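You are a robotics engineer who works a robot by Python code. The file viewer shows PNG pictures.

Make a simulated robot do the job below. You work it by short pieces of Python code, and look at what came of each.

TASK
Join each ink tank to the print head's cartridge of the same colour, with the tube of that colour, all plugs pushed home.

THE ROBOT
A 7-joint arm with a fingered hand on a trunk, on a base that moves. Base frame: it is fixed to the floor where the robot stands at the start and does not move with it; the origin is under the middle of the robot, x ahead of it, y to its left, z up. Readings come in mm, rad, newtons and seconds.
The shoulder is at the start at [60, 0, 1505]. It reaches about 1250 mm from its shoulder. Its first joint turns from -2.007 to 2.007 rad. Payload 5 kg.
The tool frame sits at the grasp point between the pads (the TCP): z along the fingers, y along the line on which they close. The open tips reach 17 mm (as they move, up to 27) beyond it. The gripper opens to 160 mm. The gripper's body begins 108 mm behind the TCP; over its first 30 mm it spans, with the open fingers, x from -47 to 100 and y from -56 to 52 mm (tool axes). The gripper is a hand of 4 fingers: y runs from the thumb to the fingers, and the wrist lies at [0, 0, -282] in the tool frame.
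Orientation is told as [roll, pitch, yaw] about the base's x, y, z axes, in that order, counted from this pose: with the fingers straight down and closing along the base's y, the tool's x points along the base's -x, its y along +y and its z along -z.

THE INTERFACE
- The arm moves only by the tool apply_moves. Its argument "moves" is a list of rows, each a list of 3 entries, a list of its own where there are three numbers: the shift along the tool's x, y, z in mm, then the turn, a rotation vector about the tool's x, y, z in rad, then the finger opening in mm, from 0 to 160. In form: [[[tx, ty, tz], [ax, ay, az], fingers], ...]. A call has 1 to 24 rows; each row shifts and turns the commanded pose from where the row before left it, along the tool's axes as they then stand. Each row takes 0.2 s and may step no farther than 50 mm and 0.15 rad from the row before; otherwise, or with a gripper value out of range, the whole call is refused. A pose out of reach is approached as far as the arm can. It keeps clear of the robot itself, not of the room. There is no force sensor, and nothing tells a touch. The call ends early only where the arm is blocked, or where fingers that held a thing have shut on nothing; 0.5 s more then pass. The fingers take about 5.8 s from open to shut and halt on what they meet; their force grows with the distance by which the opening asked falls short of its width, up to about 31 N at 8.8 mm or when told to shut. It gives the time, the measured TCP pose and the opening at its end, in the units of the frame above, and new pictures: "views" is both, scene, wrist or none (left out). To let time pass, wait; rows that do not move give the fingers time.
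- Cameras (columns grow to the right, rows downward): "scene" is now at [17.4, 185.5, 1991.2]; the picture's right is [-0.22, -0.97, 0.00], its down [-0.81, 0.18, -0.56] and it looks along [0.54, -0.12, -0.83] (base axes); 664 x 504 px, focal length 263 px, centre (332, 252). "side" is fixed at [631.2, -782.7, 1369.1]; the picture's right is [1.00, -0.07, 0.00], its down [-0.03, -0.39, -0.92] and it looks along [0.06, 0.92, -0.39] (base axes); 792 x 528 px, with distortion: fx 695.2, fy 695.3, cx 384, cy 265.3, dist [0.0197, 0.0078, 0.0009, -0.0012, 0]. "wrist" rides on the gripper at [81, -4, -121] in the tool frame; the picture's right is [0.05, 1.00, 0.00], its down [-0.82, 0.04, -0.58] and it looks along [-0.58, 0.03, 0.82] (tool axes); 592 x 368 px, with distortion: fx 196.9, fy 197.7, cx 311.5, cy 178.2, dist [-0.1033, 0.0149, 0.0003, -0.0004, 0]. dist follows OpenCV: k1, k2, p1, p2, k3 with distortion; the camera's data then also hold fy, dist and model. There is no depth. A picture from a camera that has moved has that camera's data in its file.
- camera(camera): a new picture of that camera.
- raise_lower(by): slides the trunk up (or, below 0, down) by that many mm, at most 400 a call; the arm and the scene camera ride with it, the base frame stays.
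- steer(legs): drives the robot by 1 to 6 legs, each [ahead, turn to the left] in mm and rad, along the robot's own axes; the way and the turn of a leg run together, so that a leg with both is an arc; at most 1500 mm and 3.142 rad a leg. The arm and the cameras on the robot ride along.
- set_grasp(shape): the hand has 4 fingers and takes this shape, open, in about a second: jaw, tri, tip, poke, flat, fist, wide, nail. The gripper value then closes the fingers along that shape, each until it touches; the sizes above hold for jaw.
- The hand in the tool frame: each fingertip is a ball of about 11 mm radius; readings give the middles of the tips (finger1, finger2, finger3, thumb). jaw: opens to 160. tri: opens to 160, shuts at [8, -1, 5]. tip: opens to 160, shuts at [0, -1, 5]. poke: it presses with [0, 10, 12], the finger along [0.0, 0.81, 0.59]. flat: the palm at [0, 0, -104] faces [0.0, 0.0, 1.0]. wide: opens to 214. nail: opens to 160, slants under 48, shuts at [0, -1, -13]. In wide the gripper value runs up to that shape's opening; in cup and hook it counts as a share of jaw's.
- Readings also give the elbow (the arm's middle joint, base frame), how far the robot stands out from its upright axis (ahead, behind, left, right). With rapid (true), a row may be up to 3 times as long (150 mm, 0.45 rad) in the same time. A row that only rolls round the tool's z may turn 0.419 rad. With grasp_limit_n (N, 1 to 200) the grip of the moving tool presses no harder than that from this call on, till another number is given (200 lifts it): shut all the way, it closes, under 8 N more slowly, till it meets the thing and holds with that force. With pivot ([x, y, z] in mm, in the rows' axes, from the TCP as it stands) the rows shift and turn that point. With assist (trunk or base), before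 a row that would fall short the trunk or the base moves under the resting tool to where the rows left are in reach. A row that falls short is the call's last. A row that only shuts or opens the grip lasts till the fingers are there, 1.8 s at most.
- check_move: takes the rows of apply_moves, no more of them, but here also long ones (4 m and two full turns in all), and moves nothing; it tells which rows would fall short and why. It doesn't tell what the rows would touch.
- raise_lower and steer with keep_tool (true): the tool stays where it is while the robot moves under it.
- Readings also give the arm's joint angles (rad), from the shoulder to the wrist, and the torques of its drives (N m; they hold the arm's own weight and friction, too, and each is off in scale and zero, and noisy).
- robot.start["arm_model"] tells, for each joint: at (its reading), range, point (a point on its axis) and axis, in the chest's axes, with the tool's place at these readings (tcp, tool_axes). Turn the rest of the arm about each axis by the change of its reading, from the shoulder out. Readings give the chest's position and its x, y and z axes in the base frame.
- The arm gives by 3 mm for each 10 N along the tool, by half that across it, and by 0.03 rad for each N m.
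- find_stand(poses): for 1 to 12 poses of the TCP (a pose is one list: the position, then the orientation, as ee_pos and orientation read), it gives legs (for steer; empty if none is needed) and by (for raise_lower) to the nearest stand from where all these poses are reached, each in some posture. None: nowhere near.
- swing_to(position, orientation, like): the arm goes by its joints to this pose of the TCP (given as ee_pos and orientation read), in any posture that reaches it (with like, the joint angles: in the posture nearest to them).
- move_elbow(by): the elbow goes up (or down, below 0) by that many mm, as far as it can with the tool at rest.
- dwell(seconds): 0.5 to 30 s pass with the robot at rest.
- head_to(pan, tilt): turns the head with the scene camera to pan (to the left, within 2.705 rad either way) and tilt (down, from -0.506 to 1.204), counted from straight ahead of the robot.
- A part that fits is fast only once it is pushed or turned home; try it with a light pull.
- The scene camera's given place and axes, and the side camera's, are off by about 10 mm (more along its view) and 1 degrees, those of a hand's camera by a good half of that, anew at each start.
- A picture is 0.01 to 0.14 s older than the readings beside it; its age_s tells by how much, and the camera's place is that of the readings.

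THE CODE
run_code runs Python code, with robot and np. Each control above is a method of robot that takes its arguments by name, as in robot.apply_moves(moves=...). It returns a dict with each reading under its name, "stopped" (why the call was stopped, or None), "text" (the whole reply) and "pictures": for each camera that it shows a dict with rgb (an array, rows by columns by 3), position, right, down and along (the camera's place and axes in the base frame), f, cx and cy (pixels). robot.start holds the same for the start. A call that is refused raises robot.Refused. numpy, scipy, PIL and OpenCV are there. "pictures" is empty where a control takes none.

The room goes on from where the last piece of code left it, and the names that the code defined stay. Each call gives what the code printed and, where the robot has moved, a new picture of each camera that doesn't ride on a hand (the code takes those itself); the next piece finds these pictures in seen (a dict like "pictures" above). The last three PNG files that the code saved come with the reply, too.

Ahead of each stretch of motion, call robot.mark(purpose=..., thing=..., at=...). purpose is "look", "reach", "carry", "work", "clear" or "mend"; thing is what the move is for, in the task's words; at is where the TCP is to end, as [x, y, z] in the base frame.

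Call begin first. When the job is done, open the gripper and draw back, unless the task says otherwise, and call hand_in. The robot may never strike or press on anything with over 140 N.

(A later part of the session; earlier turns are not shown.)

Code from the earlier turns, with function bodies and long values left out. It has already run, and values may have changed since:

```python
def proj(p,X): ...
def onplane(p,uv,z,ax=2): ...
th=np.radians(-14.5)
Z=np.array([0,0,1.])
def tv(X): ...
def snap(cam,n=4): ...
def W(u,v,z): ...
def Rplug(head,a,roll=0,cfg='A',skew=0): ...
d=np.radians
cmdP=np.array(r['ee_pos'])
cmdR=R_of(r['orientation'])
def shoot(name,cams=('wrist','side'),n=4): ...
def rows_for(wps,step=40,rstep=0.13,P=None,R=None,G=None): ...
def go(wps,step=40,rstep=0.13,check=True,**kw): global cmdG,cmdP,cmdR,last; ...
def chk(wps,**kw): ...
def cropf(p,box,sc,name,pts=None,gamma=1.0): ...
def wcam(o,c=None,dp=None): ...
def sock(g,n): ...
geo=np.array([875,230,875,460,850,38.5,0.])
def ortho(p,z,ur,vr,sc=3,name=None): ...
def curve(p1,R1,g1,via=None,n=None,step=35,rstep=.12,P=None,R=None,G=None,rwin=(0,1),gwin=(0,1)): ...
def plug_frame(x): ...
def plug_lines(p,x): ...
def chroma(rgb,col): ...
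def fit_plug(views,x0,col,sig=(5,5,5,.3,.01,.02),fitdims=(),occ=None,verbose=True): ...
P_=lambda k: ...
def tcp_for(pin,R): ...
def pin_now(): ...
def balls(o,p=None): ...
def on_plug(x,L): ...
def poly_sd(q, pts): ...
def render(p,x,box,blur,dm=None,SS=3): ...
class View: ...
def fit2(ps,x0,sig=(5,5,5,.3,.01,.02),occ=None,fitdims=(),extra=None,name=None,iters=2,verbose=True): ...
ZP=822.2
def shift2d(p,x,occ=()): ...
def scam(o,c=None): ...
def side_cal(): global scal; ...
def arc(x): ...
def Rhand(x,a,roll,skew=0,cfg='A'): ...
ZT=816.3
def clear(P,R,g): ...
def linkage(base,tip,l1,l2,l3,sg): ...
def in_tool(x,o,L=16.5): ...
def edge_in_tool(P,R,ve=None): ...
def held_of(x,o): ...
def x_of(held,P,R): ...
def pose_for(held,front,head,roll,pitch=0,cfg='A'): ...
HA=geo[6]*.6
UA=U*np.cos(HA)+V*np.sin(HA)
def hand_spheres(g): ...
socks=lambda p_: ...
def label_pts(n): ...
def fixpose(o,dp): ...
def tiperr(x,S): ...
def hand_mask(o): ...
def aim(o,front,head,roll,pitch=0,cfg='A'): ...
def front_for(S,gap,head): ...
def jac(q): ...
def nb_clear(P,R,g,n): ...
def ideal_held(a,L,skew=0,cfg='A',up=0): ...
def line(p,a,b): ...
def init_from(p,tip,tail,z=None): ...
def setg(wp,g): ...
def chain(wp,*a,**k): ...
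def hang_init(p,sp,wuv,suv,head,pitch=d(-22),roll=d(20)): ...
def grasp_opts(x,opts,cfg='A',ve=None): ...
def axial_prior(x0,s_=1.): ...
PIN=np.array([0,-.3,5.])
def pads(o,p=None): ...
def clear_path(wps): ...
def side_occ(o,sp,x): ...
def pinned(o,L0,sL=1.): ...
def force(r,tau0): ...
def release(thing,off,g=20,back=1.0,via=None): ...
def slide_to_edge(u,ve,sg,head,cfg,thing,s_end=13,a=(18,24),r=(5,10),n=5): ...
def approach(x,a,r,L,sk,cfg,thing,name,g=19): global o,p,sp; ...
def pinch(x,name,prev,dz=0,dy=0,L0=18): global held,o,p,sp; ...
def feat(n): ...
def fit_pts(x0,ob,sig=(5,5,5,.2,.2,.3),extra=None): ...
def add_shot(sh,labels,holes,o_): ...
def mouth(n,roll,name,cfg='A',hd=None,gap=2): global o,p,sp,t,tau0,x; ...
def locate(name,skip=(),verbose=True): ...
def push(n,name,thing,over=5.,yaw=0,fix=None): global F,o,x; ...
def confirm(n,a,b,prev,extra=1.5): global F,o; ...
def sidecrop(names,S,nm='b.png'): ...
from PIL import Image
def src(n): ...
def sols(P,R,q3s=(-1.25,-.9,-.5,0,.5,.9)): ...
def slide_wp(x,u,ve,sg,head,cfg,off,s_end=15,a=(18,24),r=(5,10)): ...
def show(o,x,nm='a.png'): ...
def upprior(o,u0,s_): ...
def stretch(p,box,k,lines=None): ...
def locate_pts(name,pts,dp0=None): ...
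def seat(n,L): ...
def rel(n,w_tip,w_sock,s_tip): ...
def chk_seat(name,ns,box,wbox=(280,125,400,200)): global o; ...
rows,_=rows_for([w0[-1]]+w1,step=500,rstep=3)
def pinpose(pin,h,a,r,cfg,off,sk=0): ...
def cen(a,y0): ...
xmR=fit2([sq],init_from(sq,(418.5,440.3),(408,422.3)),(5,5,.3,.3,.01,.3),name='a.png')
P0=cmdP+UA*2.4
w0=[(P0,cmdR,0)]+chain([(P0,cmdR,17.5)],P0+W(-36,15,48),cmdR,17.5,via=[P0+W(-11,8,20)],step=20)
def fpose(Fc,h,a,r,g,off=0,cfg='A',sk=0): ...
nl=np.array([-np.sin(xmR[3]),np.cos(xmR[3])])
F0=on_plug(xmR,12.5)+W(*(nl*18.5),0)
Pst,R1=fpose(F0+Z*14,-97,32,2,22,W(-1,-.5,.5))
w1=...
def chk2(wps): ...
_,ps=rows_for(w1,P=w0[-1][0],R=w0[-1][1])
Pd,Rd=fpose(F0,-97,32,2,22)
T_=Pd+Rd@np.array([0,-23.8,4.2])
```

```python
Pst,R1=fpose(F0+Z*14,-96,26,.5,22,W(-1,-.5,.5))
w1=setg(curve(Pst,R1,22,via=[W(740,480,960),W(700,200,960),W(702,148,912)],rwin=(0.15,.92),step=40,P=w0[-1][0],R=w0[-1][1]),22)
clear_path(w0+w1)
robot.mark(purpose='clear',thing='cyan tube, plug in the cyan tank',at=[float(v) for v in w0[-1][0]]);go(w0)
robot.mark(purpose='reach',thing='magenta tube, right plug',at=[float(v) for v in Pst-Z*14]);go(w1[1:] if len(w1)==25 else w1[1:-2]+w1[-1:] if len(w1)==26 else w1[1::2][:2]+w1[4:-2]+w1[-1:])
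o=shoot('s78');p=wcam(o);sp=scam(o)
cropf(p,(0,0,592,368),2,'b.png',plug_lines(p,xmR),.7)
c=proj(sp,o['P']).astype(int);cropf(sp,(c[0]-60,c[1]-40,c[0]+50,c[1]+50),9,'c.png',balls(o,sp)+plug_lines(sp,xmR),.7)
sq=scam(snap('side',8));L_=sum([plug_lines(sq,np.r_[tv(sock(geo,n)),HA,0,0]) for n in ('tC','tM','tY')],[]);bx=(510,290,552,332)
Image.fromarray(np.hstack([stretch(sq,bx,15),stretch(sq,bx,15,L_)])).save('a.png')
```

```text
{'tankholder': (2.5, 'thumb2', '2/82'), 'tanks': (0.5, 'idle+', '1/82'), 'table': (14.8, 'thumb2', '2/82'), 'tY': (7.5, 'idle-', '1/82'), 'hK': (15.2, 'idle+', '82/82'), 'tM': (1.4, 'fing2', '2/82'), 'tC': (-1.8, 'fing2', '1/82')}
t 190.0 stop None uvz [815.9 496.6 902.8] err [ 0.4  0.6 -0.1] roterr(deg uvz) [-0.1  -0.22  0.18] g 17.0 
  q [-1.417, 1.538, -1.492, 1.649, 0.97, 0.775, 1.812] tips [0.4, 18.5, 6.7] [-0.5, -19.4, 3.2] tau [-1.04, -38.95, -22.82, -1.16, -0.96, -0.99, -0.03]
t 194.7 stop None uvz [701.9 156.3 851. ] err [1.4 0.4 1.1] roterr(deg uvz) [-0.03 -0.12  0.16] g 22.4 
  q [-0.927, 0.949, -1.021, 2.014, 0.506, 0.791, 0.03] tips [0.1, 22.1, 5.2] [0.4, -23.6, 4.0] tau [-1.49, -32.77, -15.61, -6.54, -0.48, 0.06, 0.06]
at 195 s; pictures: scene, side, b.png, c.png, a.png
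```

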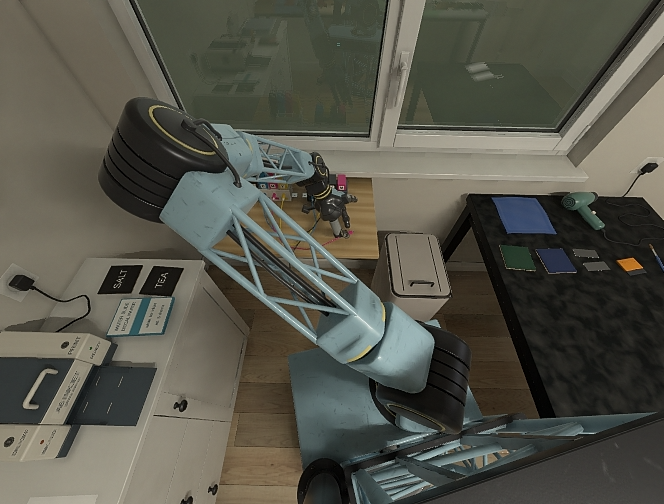

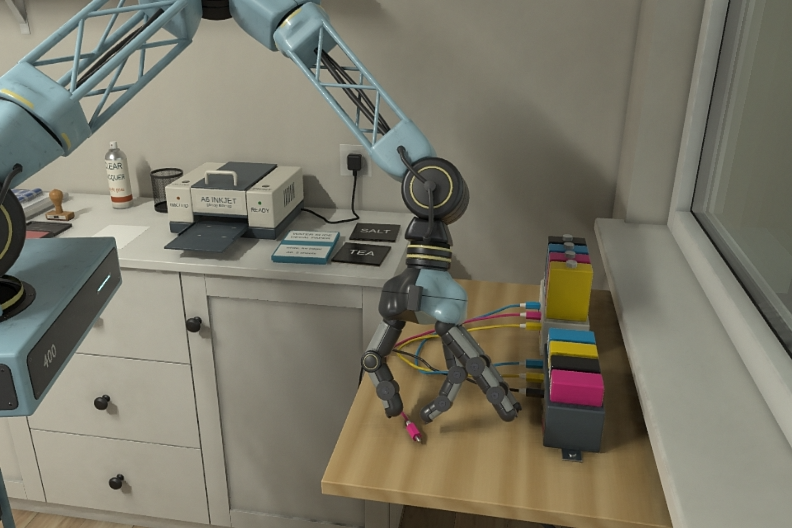

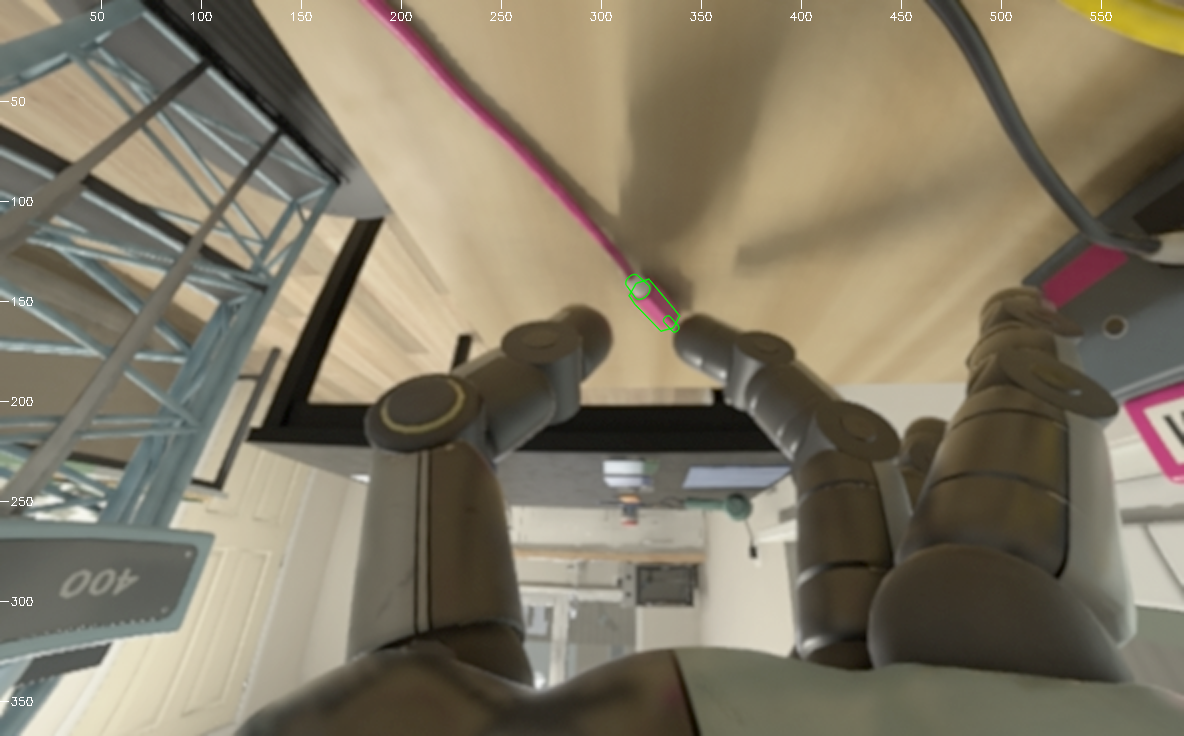

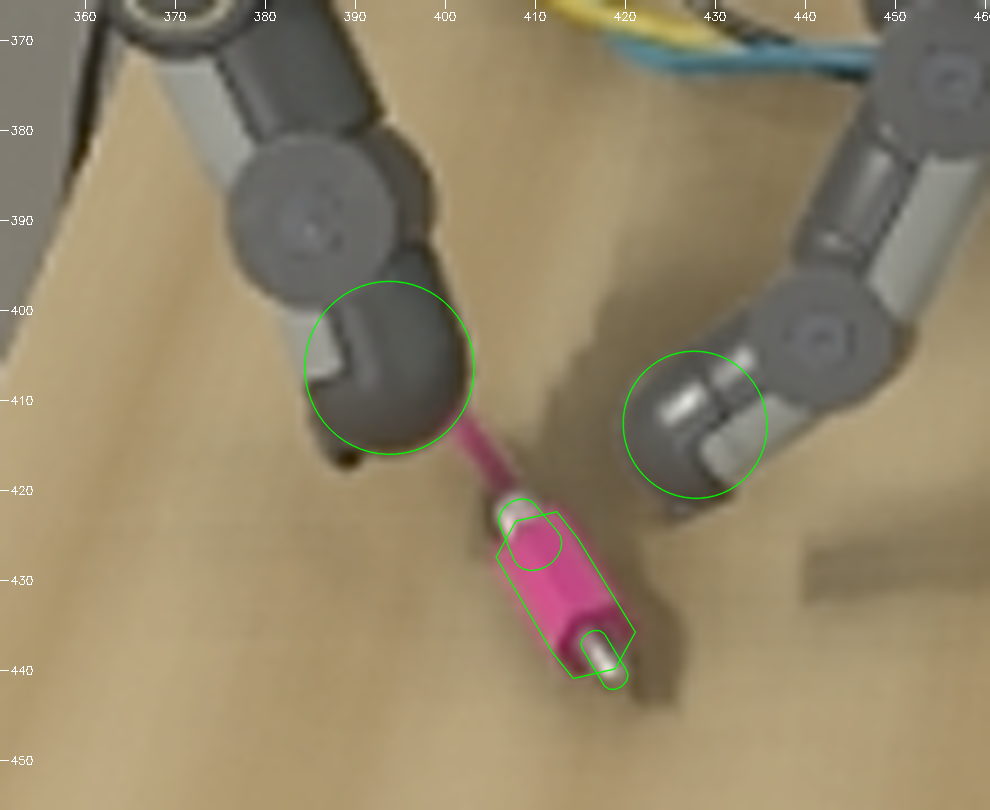

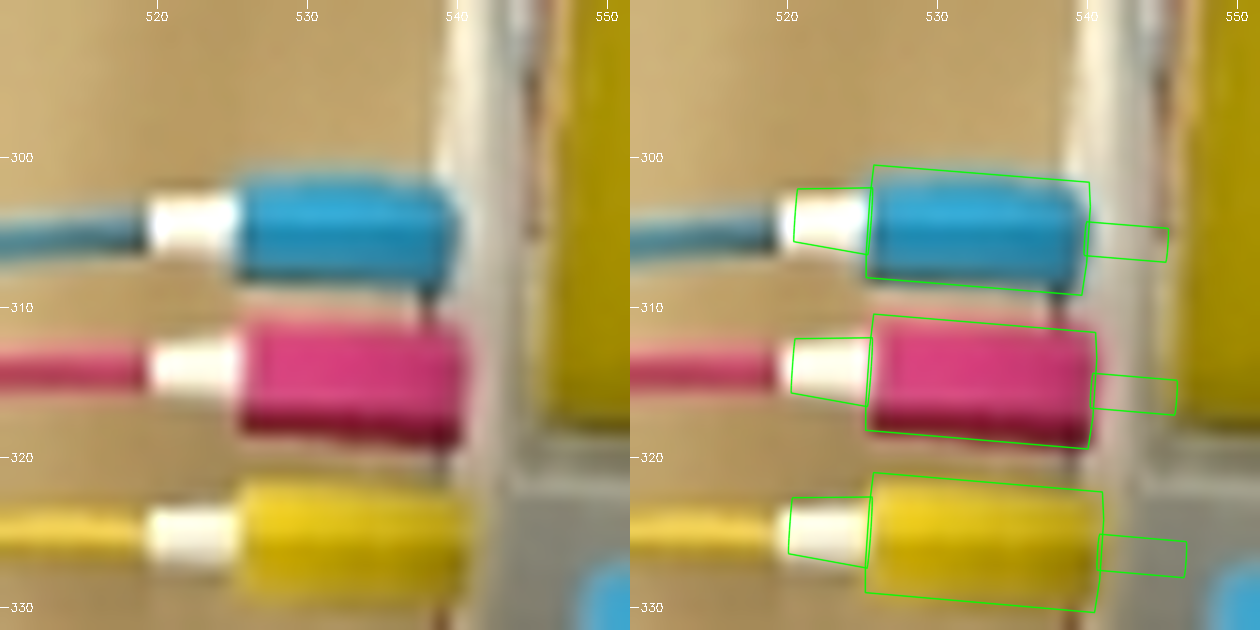

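```python
off=-.8*(o['P']-cmdP);hF=ZT+13.9
F0[2]=hF
pa,Ra=fpose(F0,-96,26,.5,22,off);pb,Rb=fpose(W(662,121.5,hF),-97,27,.5,22,off);pv=fpose(W(692,130,hF),-96,26,.5,22,off)[0]
wa=setg(curve(pa,Ra,22,n=2),22);wb=setg(curve(pb,Rb,22,via=[pv],step=11,P=pa,R=Ra),22);clear_path(wa+wb)
robot.mark(purpose='work',thing='magenta tube, right plug to the front edge',at=[float(v) for v in W(613,125,825)]);go(wa+wb)
o=shoot('s79');p=wcam(o);sp=scam(o)
cropf(p,(250,100,390,200),8,'b.png',None,.7)
c=proj(sp,o['P']).astype(int);cropf(sp,(c[0]-40,c[1]-30,c[0]+50,c[1]+35),12,'c.png',balls(o,sp),.7)
_=ortho(sp,ZT+3,(580,760),(60,400),3.5,'a.png')
```

```text
{'table': (1.9, 'thumb2', '2/15'), 'hK': (8.2, 'idle+', '2/15')}
t 197.0 stop None uvz [641.8 127.  835.2] err [2.1 0.4 0.5] roterr(deg uvz) [ 0.24 -0.45  0.13] g 22.4 
  q [-0.974, 0.922, -1.018, 2.176, 0.536, 0.679, 0.012] tips [0.1, 22.1, 5.2] [0.4, -23.6, 4.0] tau [-1.28, -30.02, -14.66, -4.96, -0.57, 0.21, 0.18]
at 197 s; pictures: scene, side, b.png, c.png, a.png
```

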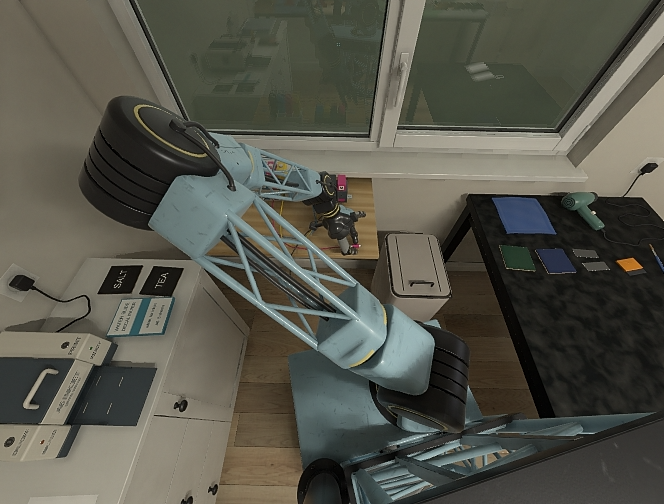

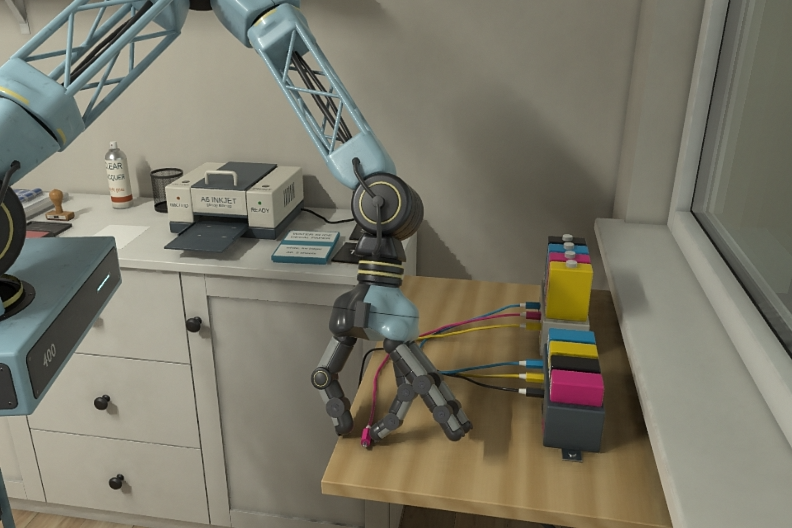

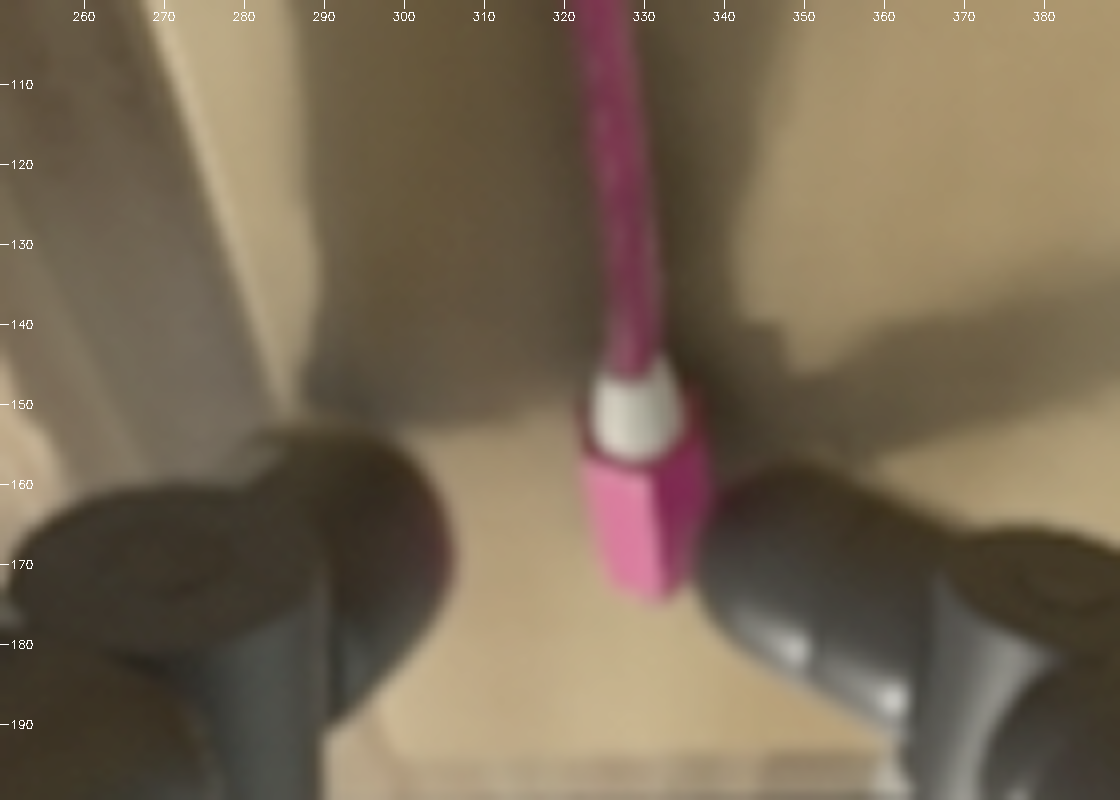

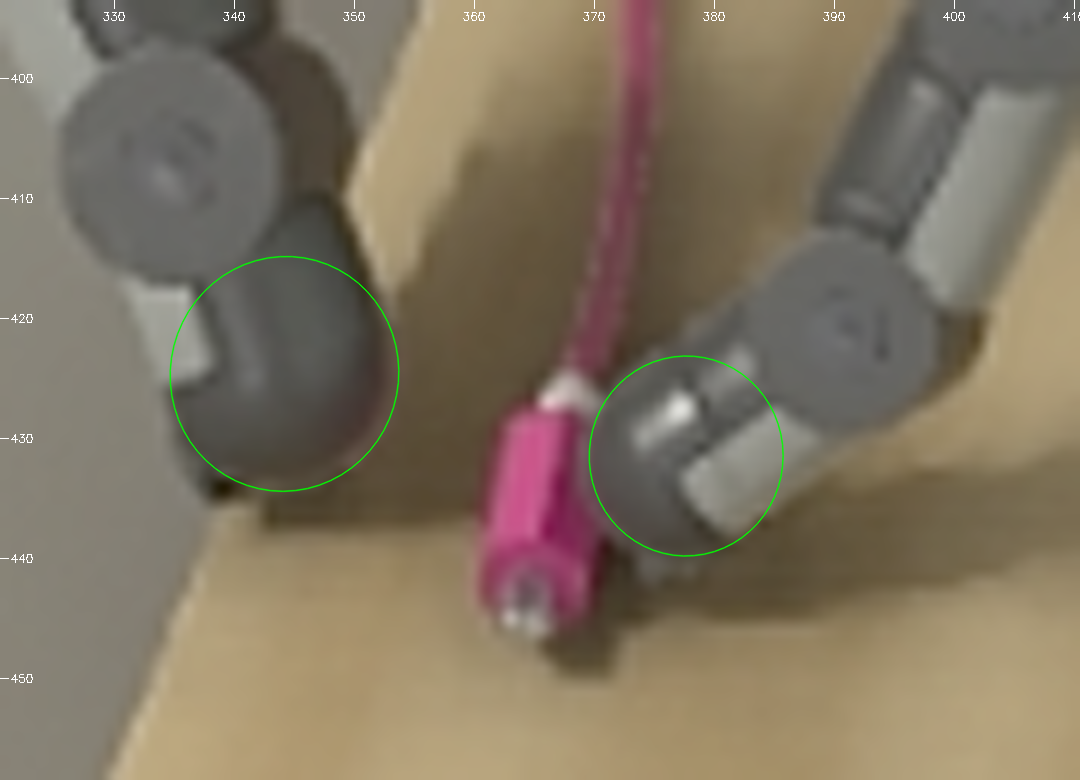

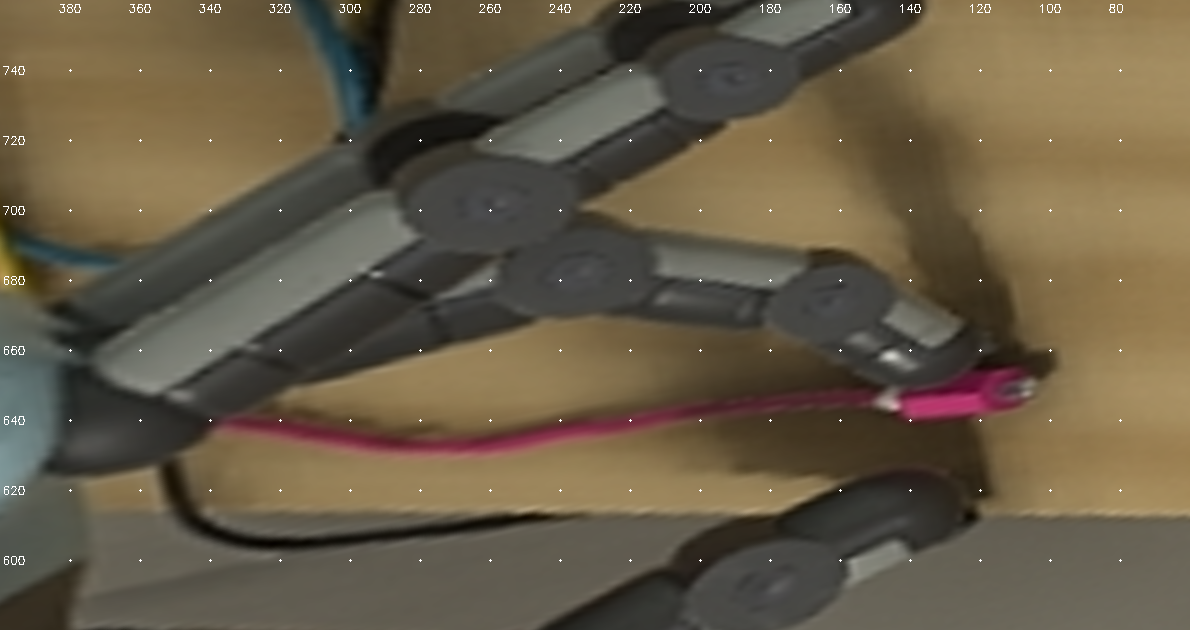

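```python
x=fit_pts(np.r_[648,110,ZP,d(-85),0,d(20)],[(p,'tail',(328.8,146.8)),(p,'rear',(329.6,151.8)),(sp,'tip',(364.2,445)),(sp,'front',(365.3,441.6)),(sp,'tail',(368.3,426.3))],sig=(5,5,.4,.3,.02,.3));in_tool(x,o)
Fc=o['P']+o['R']@np.array([0,21.6,6.3]);print('finger',tv(Fc),plug_frame(np.r_[x[:5],0])[1].T@(Fc-on_plug(x,0)))
off=-.7*(o['P']-cmdP)
wp=[]
for k,(u_,v_,r_) in enumerate([(657,121.6,.5),(651,122.4,2),(646,123.2,8),(641.5,124,15),(637.5,124.8,22),(634.5,125.5,28),(632,126,32.7)]):
    P_1,R_1=fpose(W(u_,v_,hF),-96.5,27+6*(k+1)/7,r_,22,off);wp.append((P_1,R_1,22))
clear_path([(a-off,b,c) for a,b,c in wp]);chk(wp);go(wp)
o=shoot('s80');p=wcam(o);sp=scam(o)
cropf(p,(250,100,390,200),8,'b.png',[proj(p,o['P']+o['R']@PIN)],.7)
c=proj(sp,o['P']).astype(int);cropf(sp,(c[0]-40,c[1]-30,c[0]+50,c[1]+35),12,'c.png',balls(o,sp),.7)
_=ortho(sp,ZT+3,(580,760),(60,400),3.5,'a.png')
```

```text
uvz [649.63 111.21 822.12] hpr [-86.4   0.2  20. ] res [-0.1 -0.7 -0.2  0.9  0.1  0.6 -0.  -0.4  0.5 -0.1]
L 14.1  axis offset: y 7.2 up -8.6  tilt 26.7 skew -10.4
finger [663.026 121.641 829.92 ] [-9.547 14.024  7.832]
{'table': (2.0, 'thumb2', '6/19')}
7 rows
every row is in reach
fingertips at the last pose, as now bent (base frame): [[737.0, -33.0, 888.0], [644.0, -36.0, 832.0], [702.0, -73.0, 916.0], [607.0, -21.0, 808.0]]
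t 198.8 stop None uvz [611.4 132.8 824.3] err [1.4 1.3 1.7] roterr(deg uvz) [ 0.09 -0.36  0.25] g 22.1 
  q [-1.358, 1.14, -1.08, 2.417, 0.756, 0.246, 0.346] tips [0.1, 22.1, 5.2] [0.4, -23.6, 4.0] tau [-1.07, -27.67, -14.96, -0.35, -0.34, -0.66, 0.07]
at 199 s; pictures: scene, side, b.png, c.png, a.png
```

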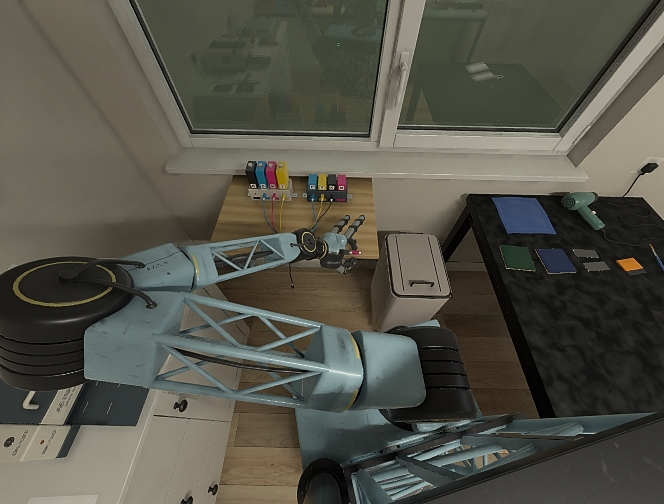

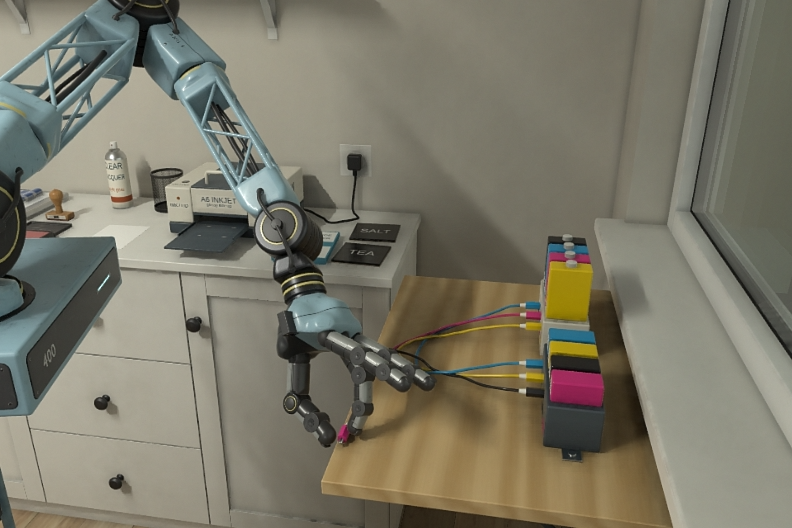

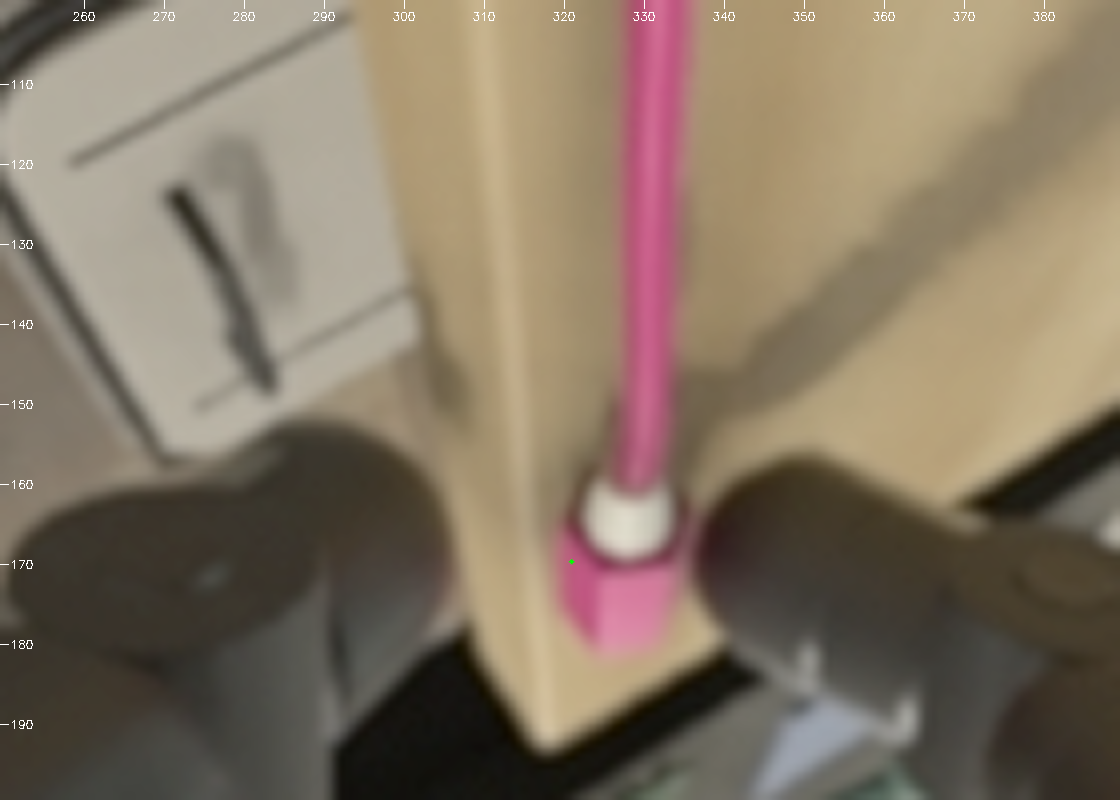

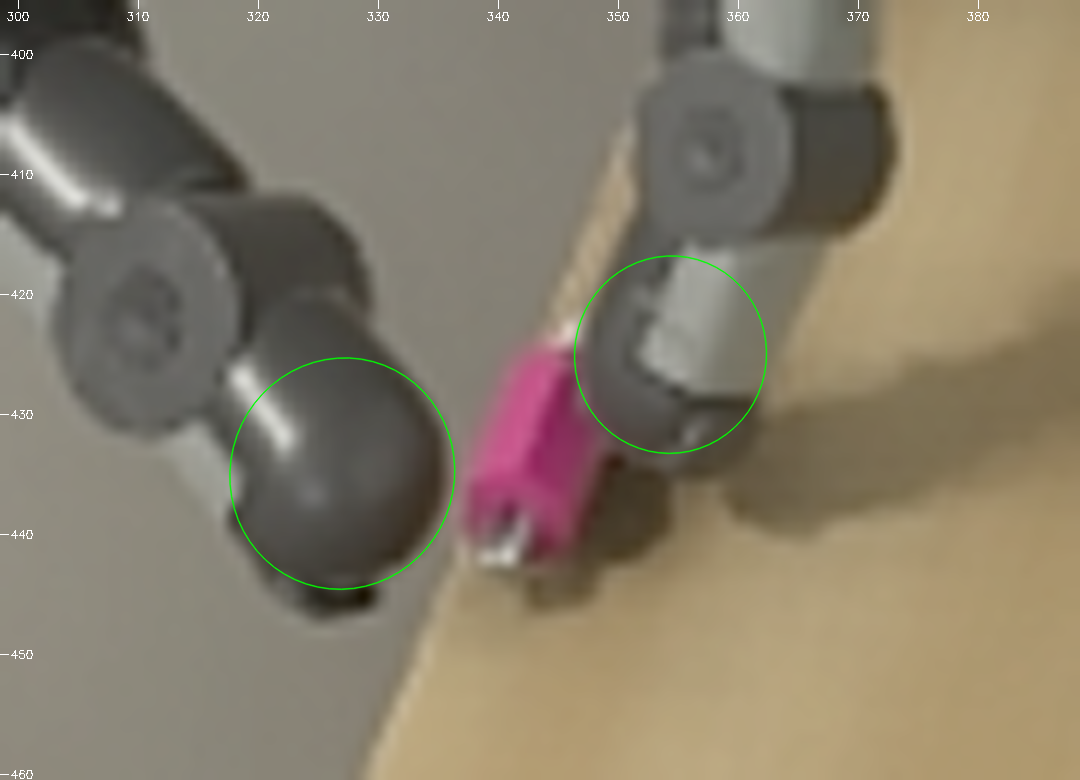

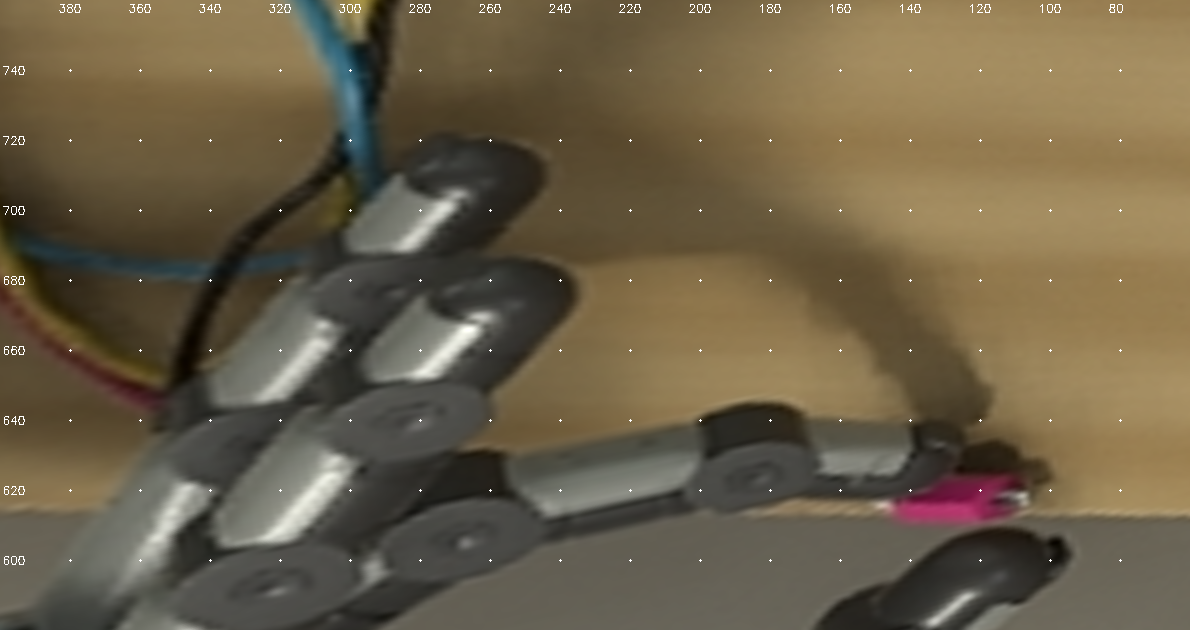

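```python
x=fit_pts(np.r_[619,110,ZP+.5,d(-92),0,d(30)],[(p,'tail',(328.9,161.3)),(p,'rear',(328,164)),(p,'front',(328,174.3)),(sp,'tip',(340.6,440.9)),(sp,'front',(342.3,438)),(sp,'tail',(348.2,423))],sig=(5,5,.5,.3,.02,.3));in_tool(x,o)
Fc=o['P']+o['R']@np.array([0,21.6,6.3]);print('finger',tv(Fc),plug_frame(np.r_[x[:5],0])[1].T@(Fc-on_plug(x,0)))
print('edge',[tv(onplane(p,uv,ZT)).round(1) for uv in [(309,110),(312.3,140),(316.5,185)]],[tv(onplane(sp,uv,ZT)).round(1) for uv in [(348,411),(332.7,450)]])
cropf(p,(290,140,360,200),14,'b.png',plug_lines(p,x)+[proj(p,o['P']+o['R']@PIN)],.7)
cropf(p,(0,0,592,368),2,'a.png',None,.7)
cropf(sp,(315,410,370,455),18,'c.png',balls(o,sp)+plug_lines(sp,x),.7);
```

```text
uvz [619.05 113.2  822.32] hpr [-89.2  -0.3  30. ] res [-0.2 -0.9  0.5  0.6  0.2  0.3  0.   0.9 -0.1 -0.5 -0.7 -0.4]
L 16.8  axis offset: y 5.7 up -1.6  tilt 37.0 skew -5.8
finger [631.906 127.106 831.644] [-13.786  13.035   9.253]
edge [array([610.9, 199.9, 816.3]), array([610.8, 172.5, 816.3]), array([609.6,  80.6, 816.3])] [array([611.1, 179.6, 816.3]), array([611.3,  94.1, 816.3])]
at 199 s; pictures: b.png, a.png, c.png
```

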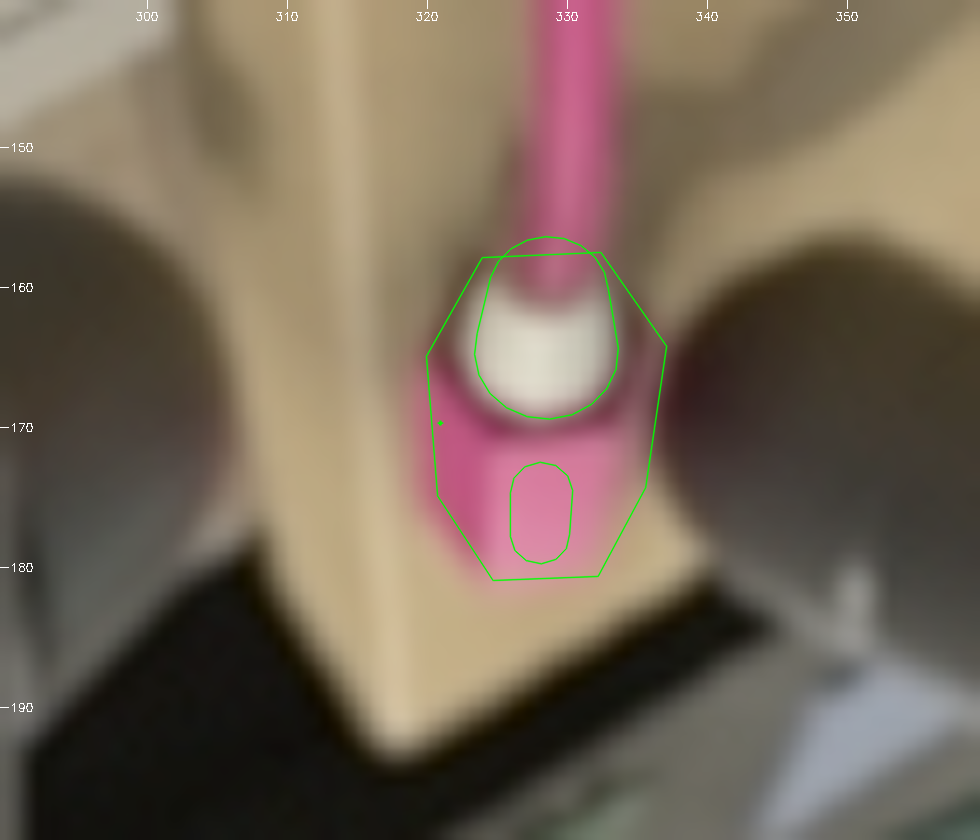

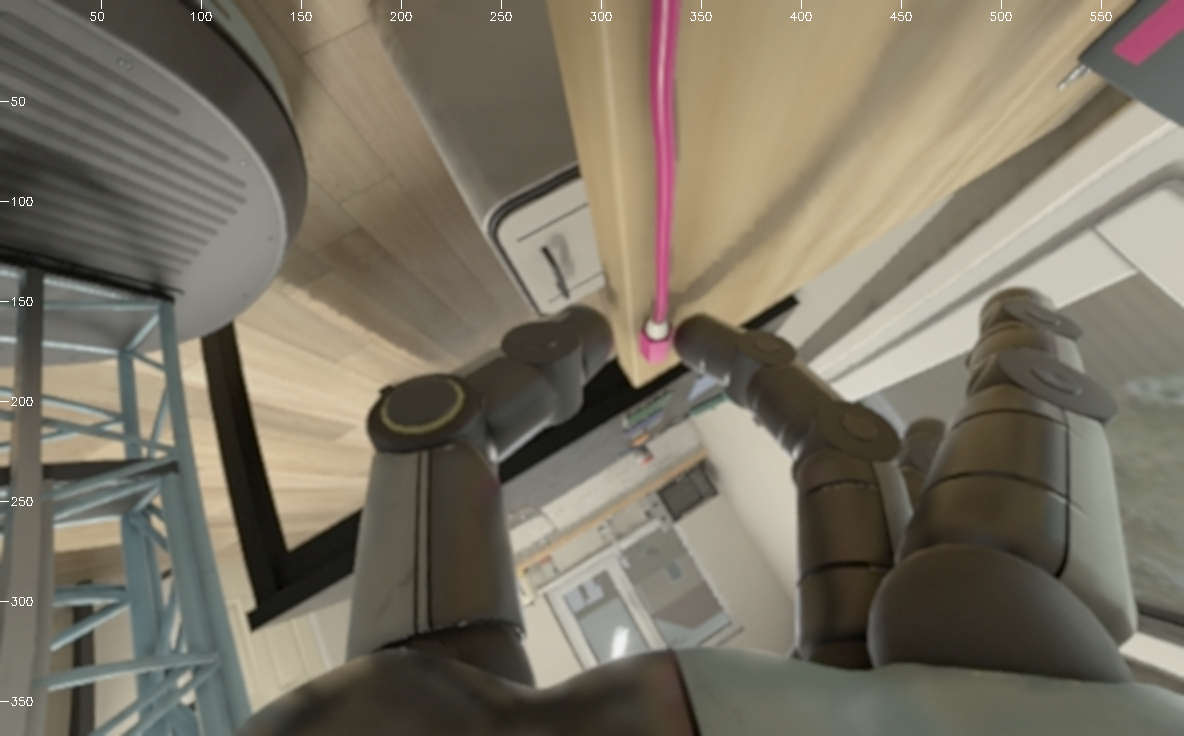

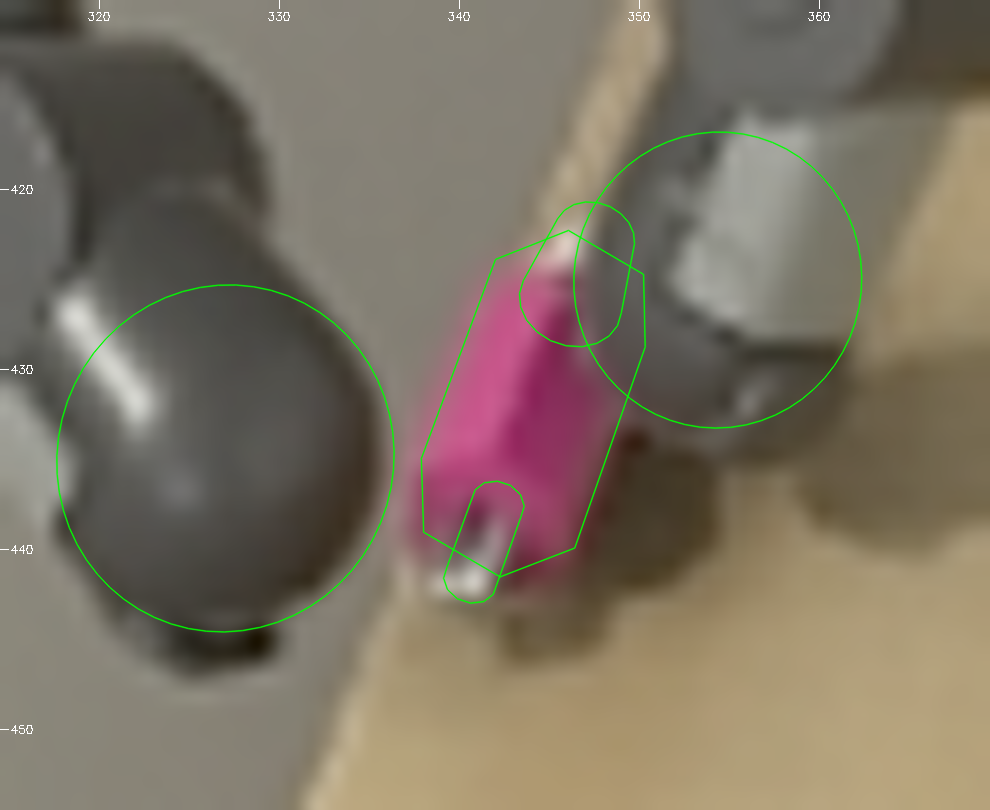

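```python
Fcmd=cmdP+cmdR@np.array([0,21.6,6.3])
wp=[]
for f_,g_ in ((.35,22),(.7,19),(1,16)):
    P_1,R_1=fpose(Fcmd+W(-4.4,4,-1)*f_,-96.5+3.5*f_,33,32.7,g_);wp.append((P_1,R_1,g_))
go(wp)
o=shoot('s81');p=wcam(o);sp=scam(o)
cropf(p,(290,140,360,200),14,'b.png',[proj(p,o['P']+o['R']@PIN)],.7)
cropf(sp,(315,410,370,455),18,'c.png',balls(o,sp),.7);
```

```text
t 199.8 stop None uvz [608.  135.2 825.6] err [0.2 1.1 2.3] roterr(deg uvz) [-0.12 -0.32 -0.07] g 16.6 
  q [-1.36, 1.108, -1.058, 2.443, 0.75, 0.18, 0.316] tips [0.1, 14.2, 4.3] [-0.8, -19.2, 2.5] tau [-1.11, -27.37, -14.99, -0.96, -0.11, -0.8, 0.14]
at 200 s; pictures: scene, side, b.png, c.png
```

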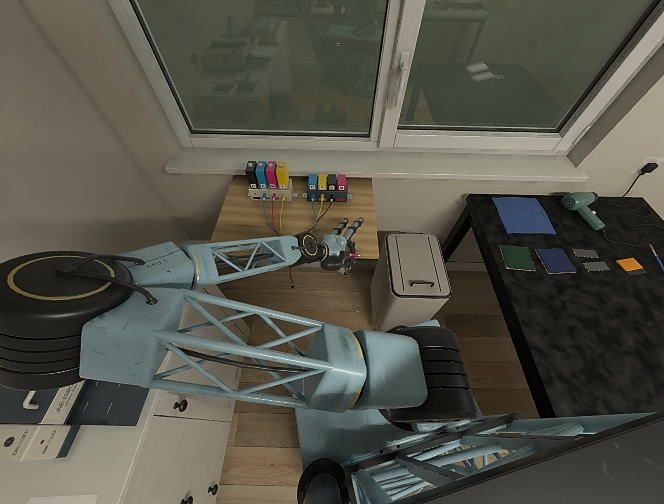

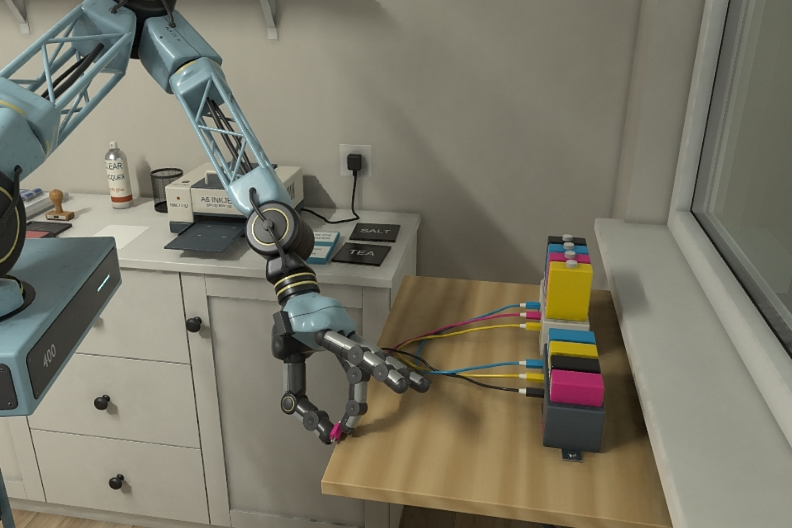

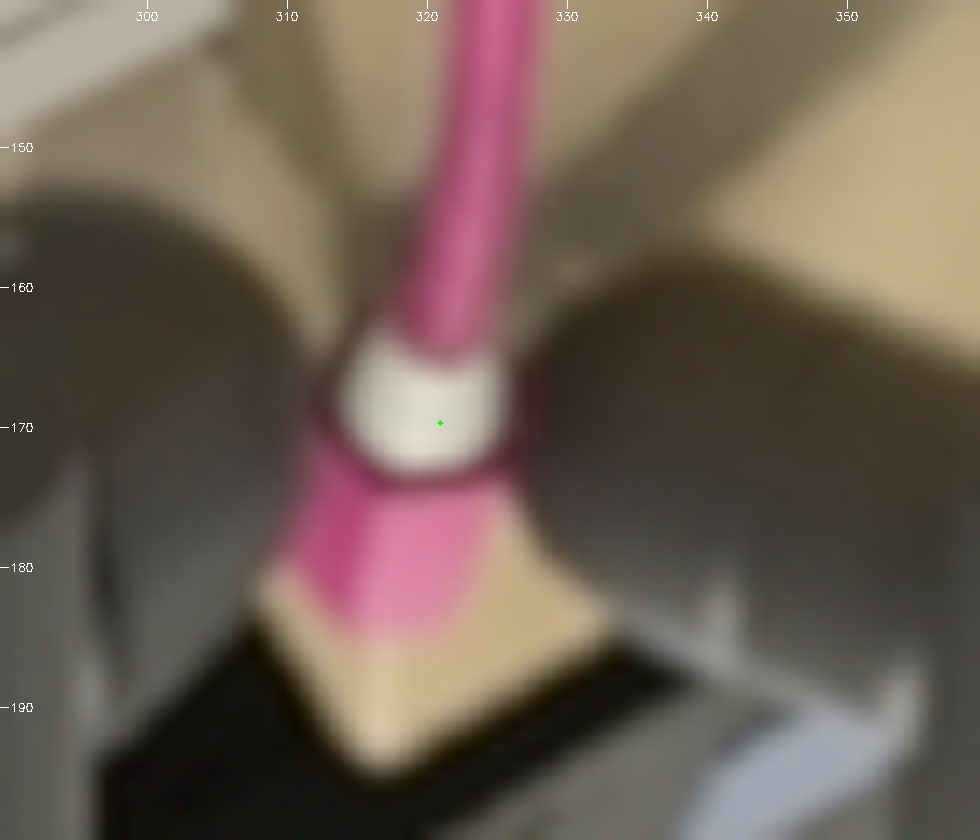

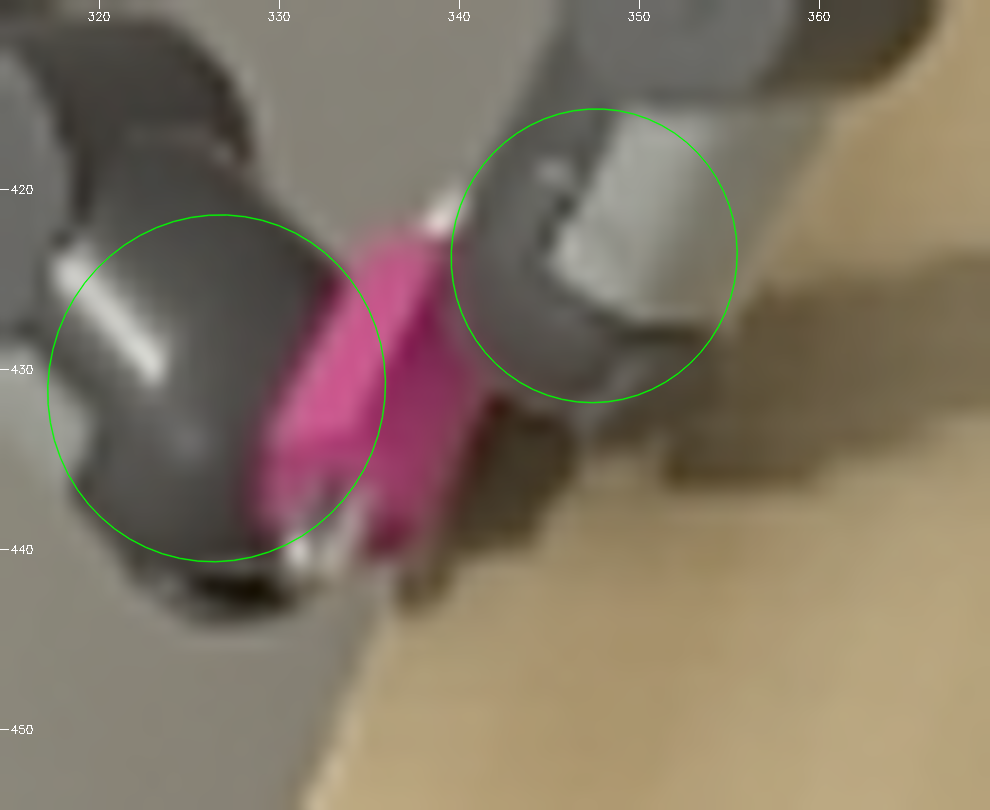

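```python
go([(cmdP,None,0)])
o=shoot('s82');p=wcam(o);sp=scam(o)
cropf(p,(290,140,360,200),14,'b.png',[proj(p,o['P']+o['R']@PIN)],.7)
cropf(sp,(315,410,370,455),18,'c.png',balls(o,sp),.7);
```

```text
t 200.8 stop None uvz [608.3 135.1 825.2] err [0.5 1.  1.9] roterr(deg uvz) [-0.09 -0.22 -0.13] g 14.6 
  q [-1.358, 1.108, -1.056, 2.443, 0.75, 0.18, 0.316] tips [-0.7, 11.5, 4.2] [0.4, -17.9, 2.0] tau [-1.24, -27.45, -14.8, -0.61, -0.12, -0.71, 0.16]
at 201 s; pictures: scene, side, b.png, c.png
```

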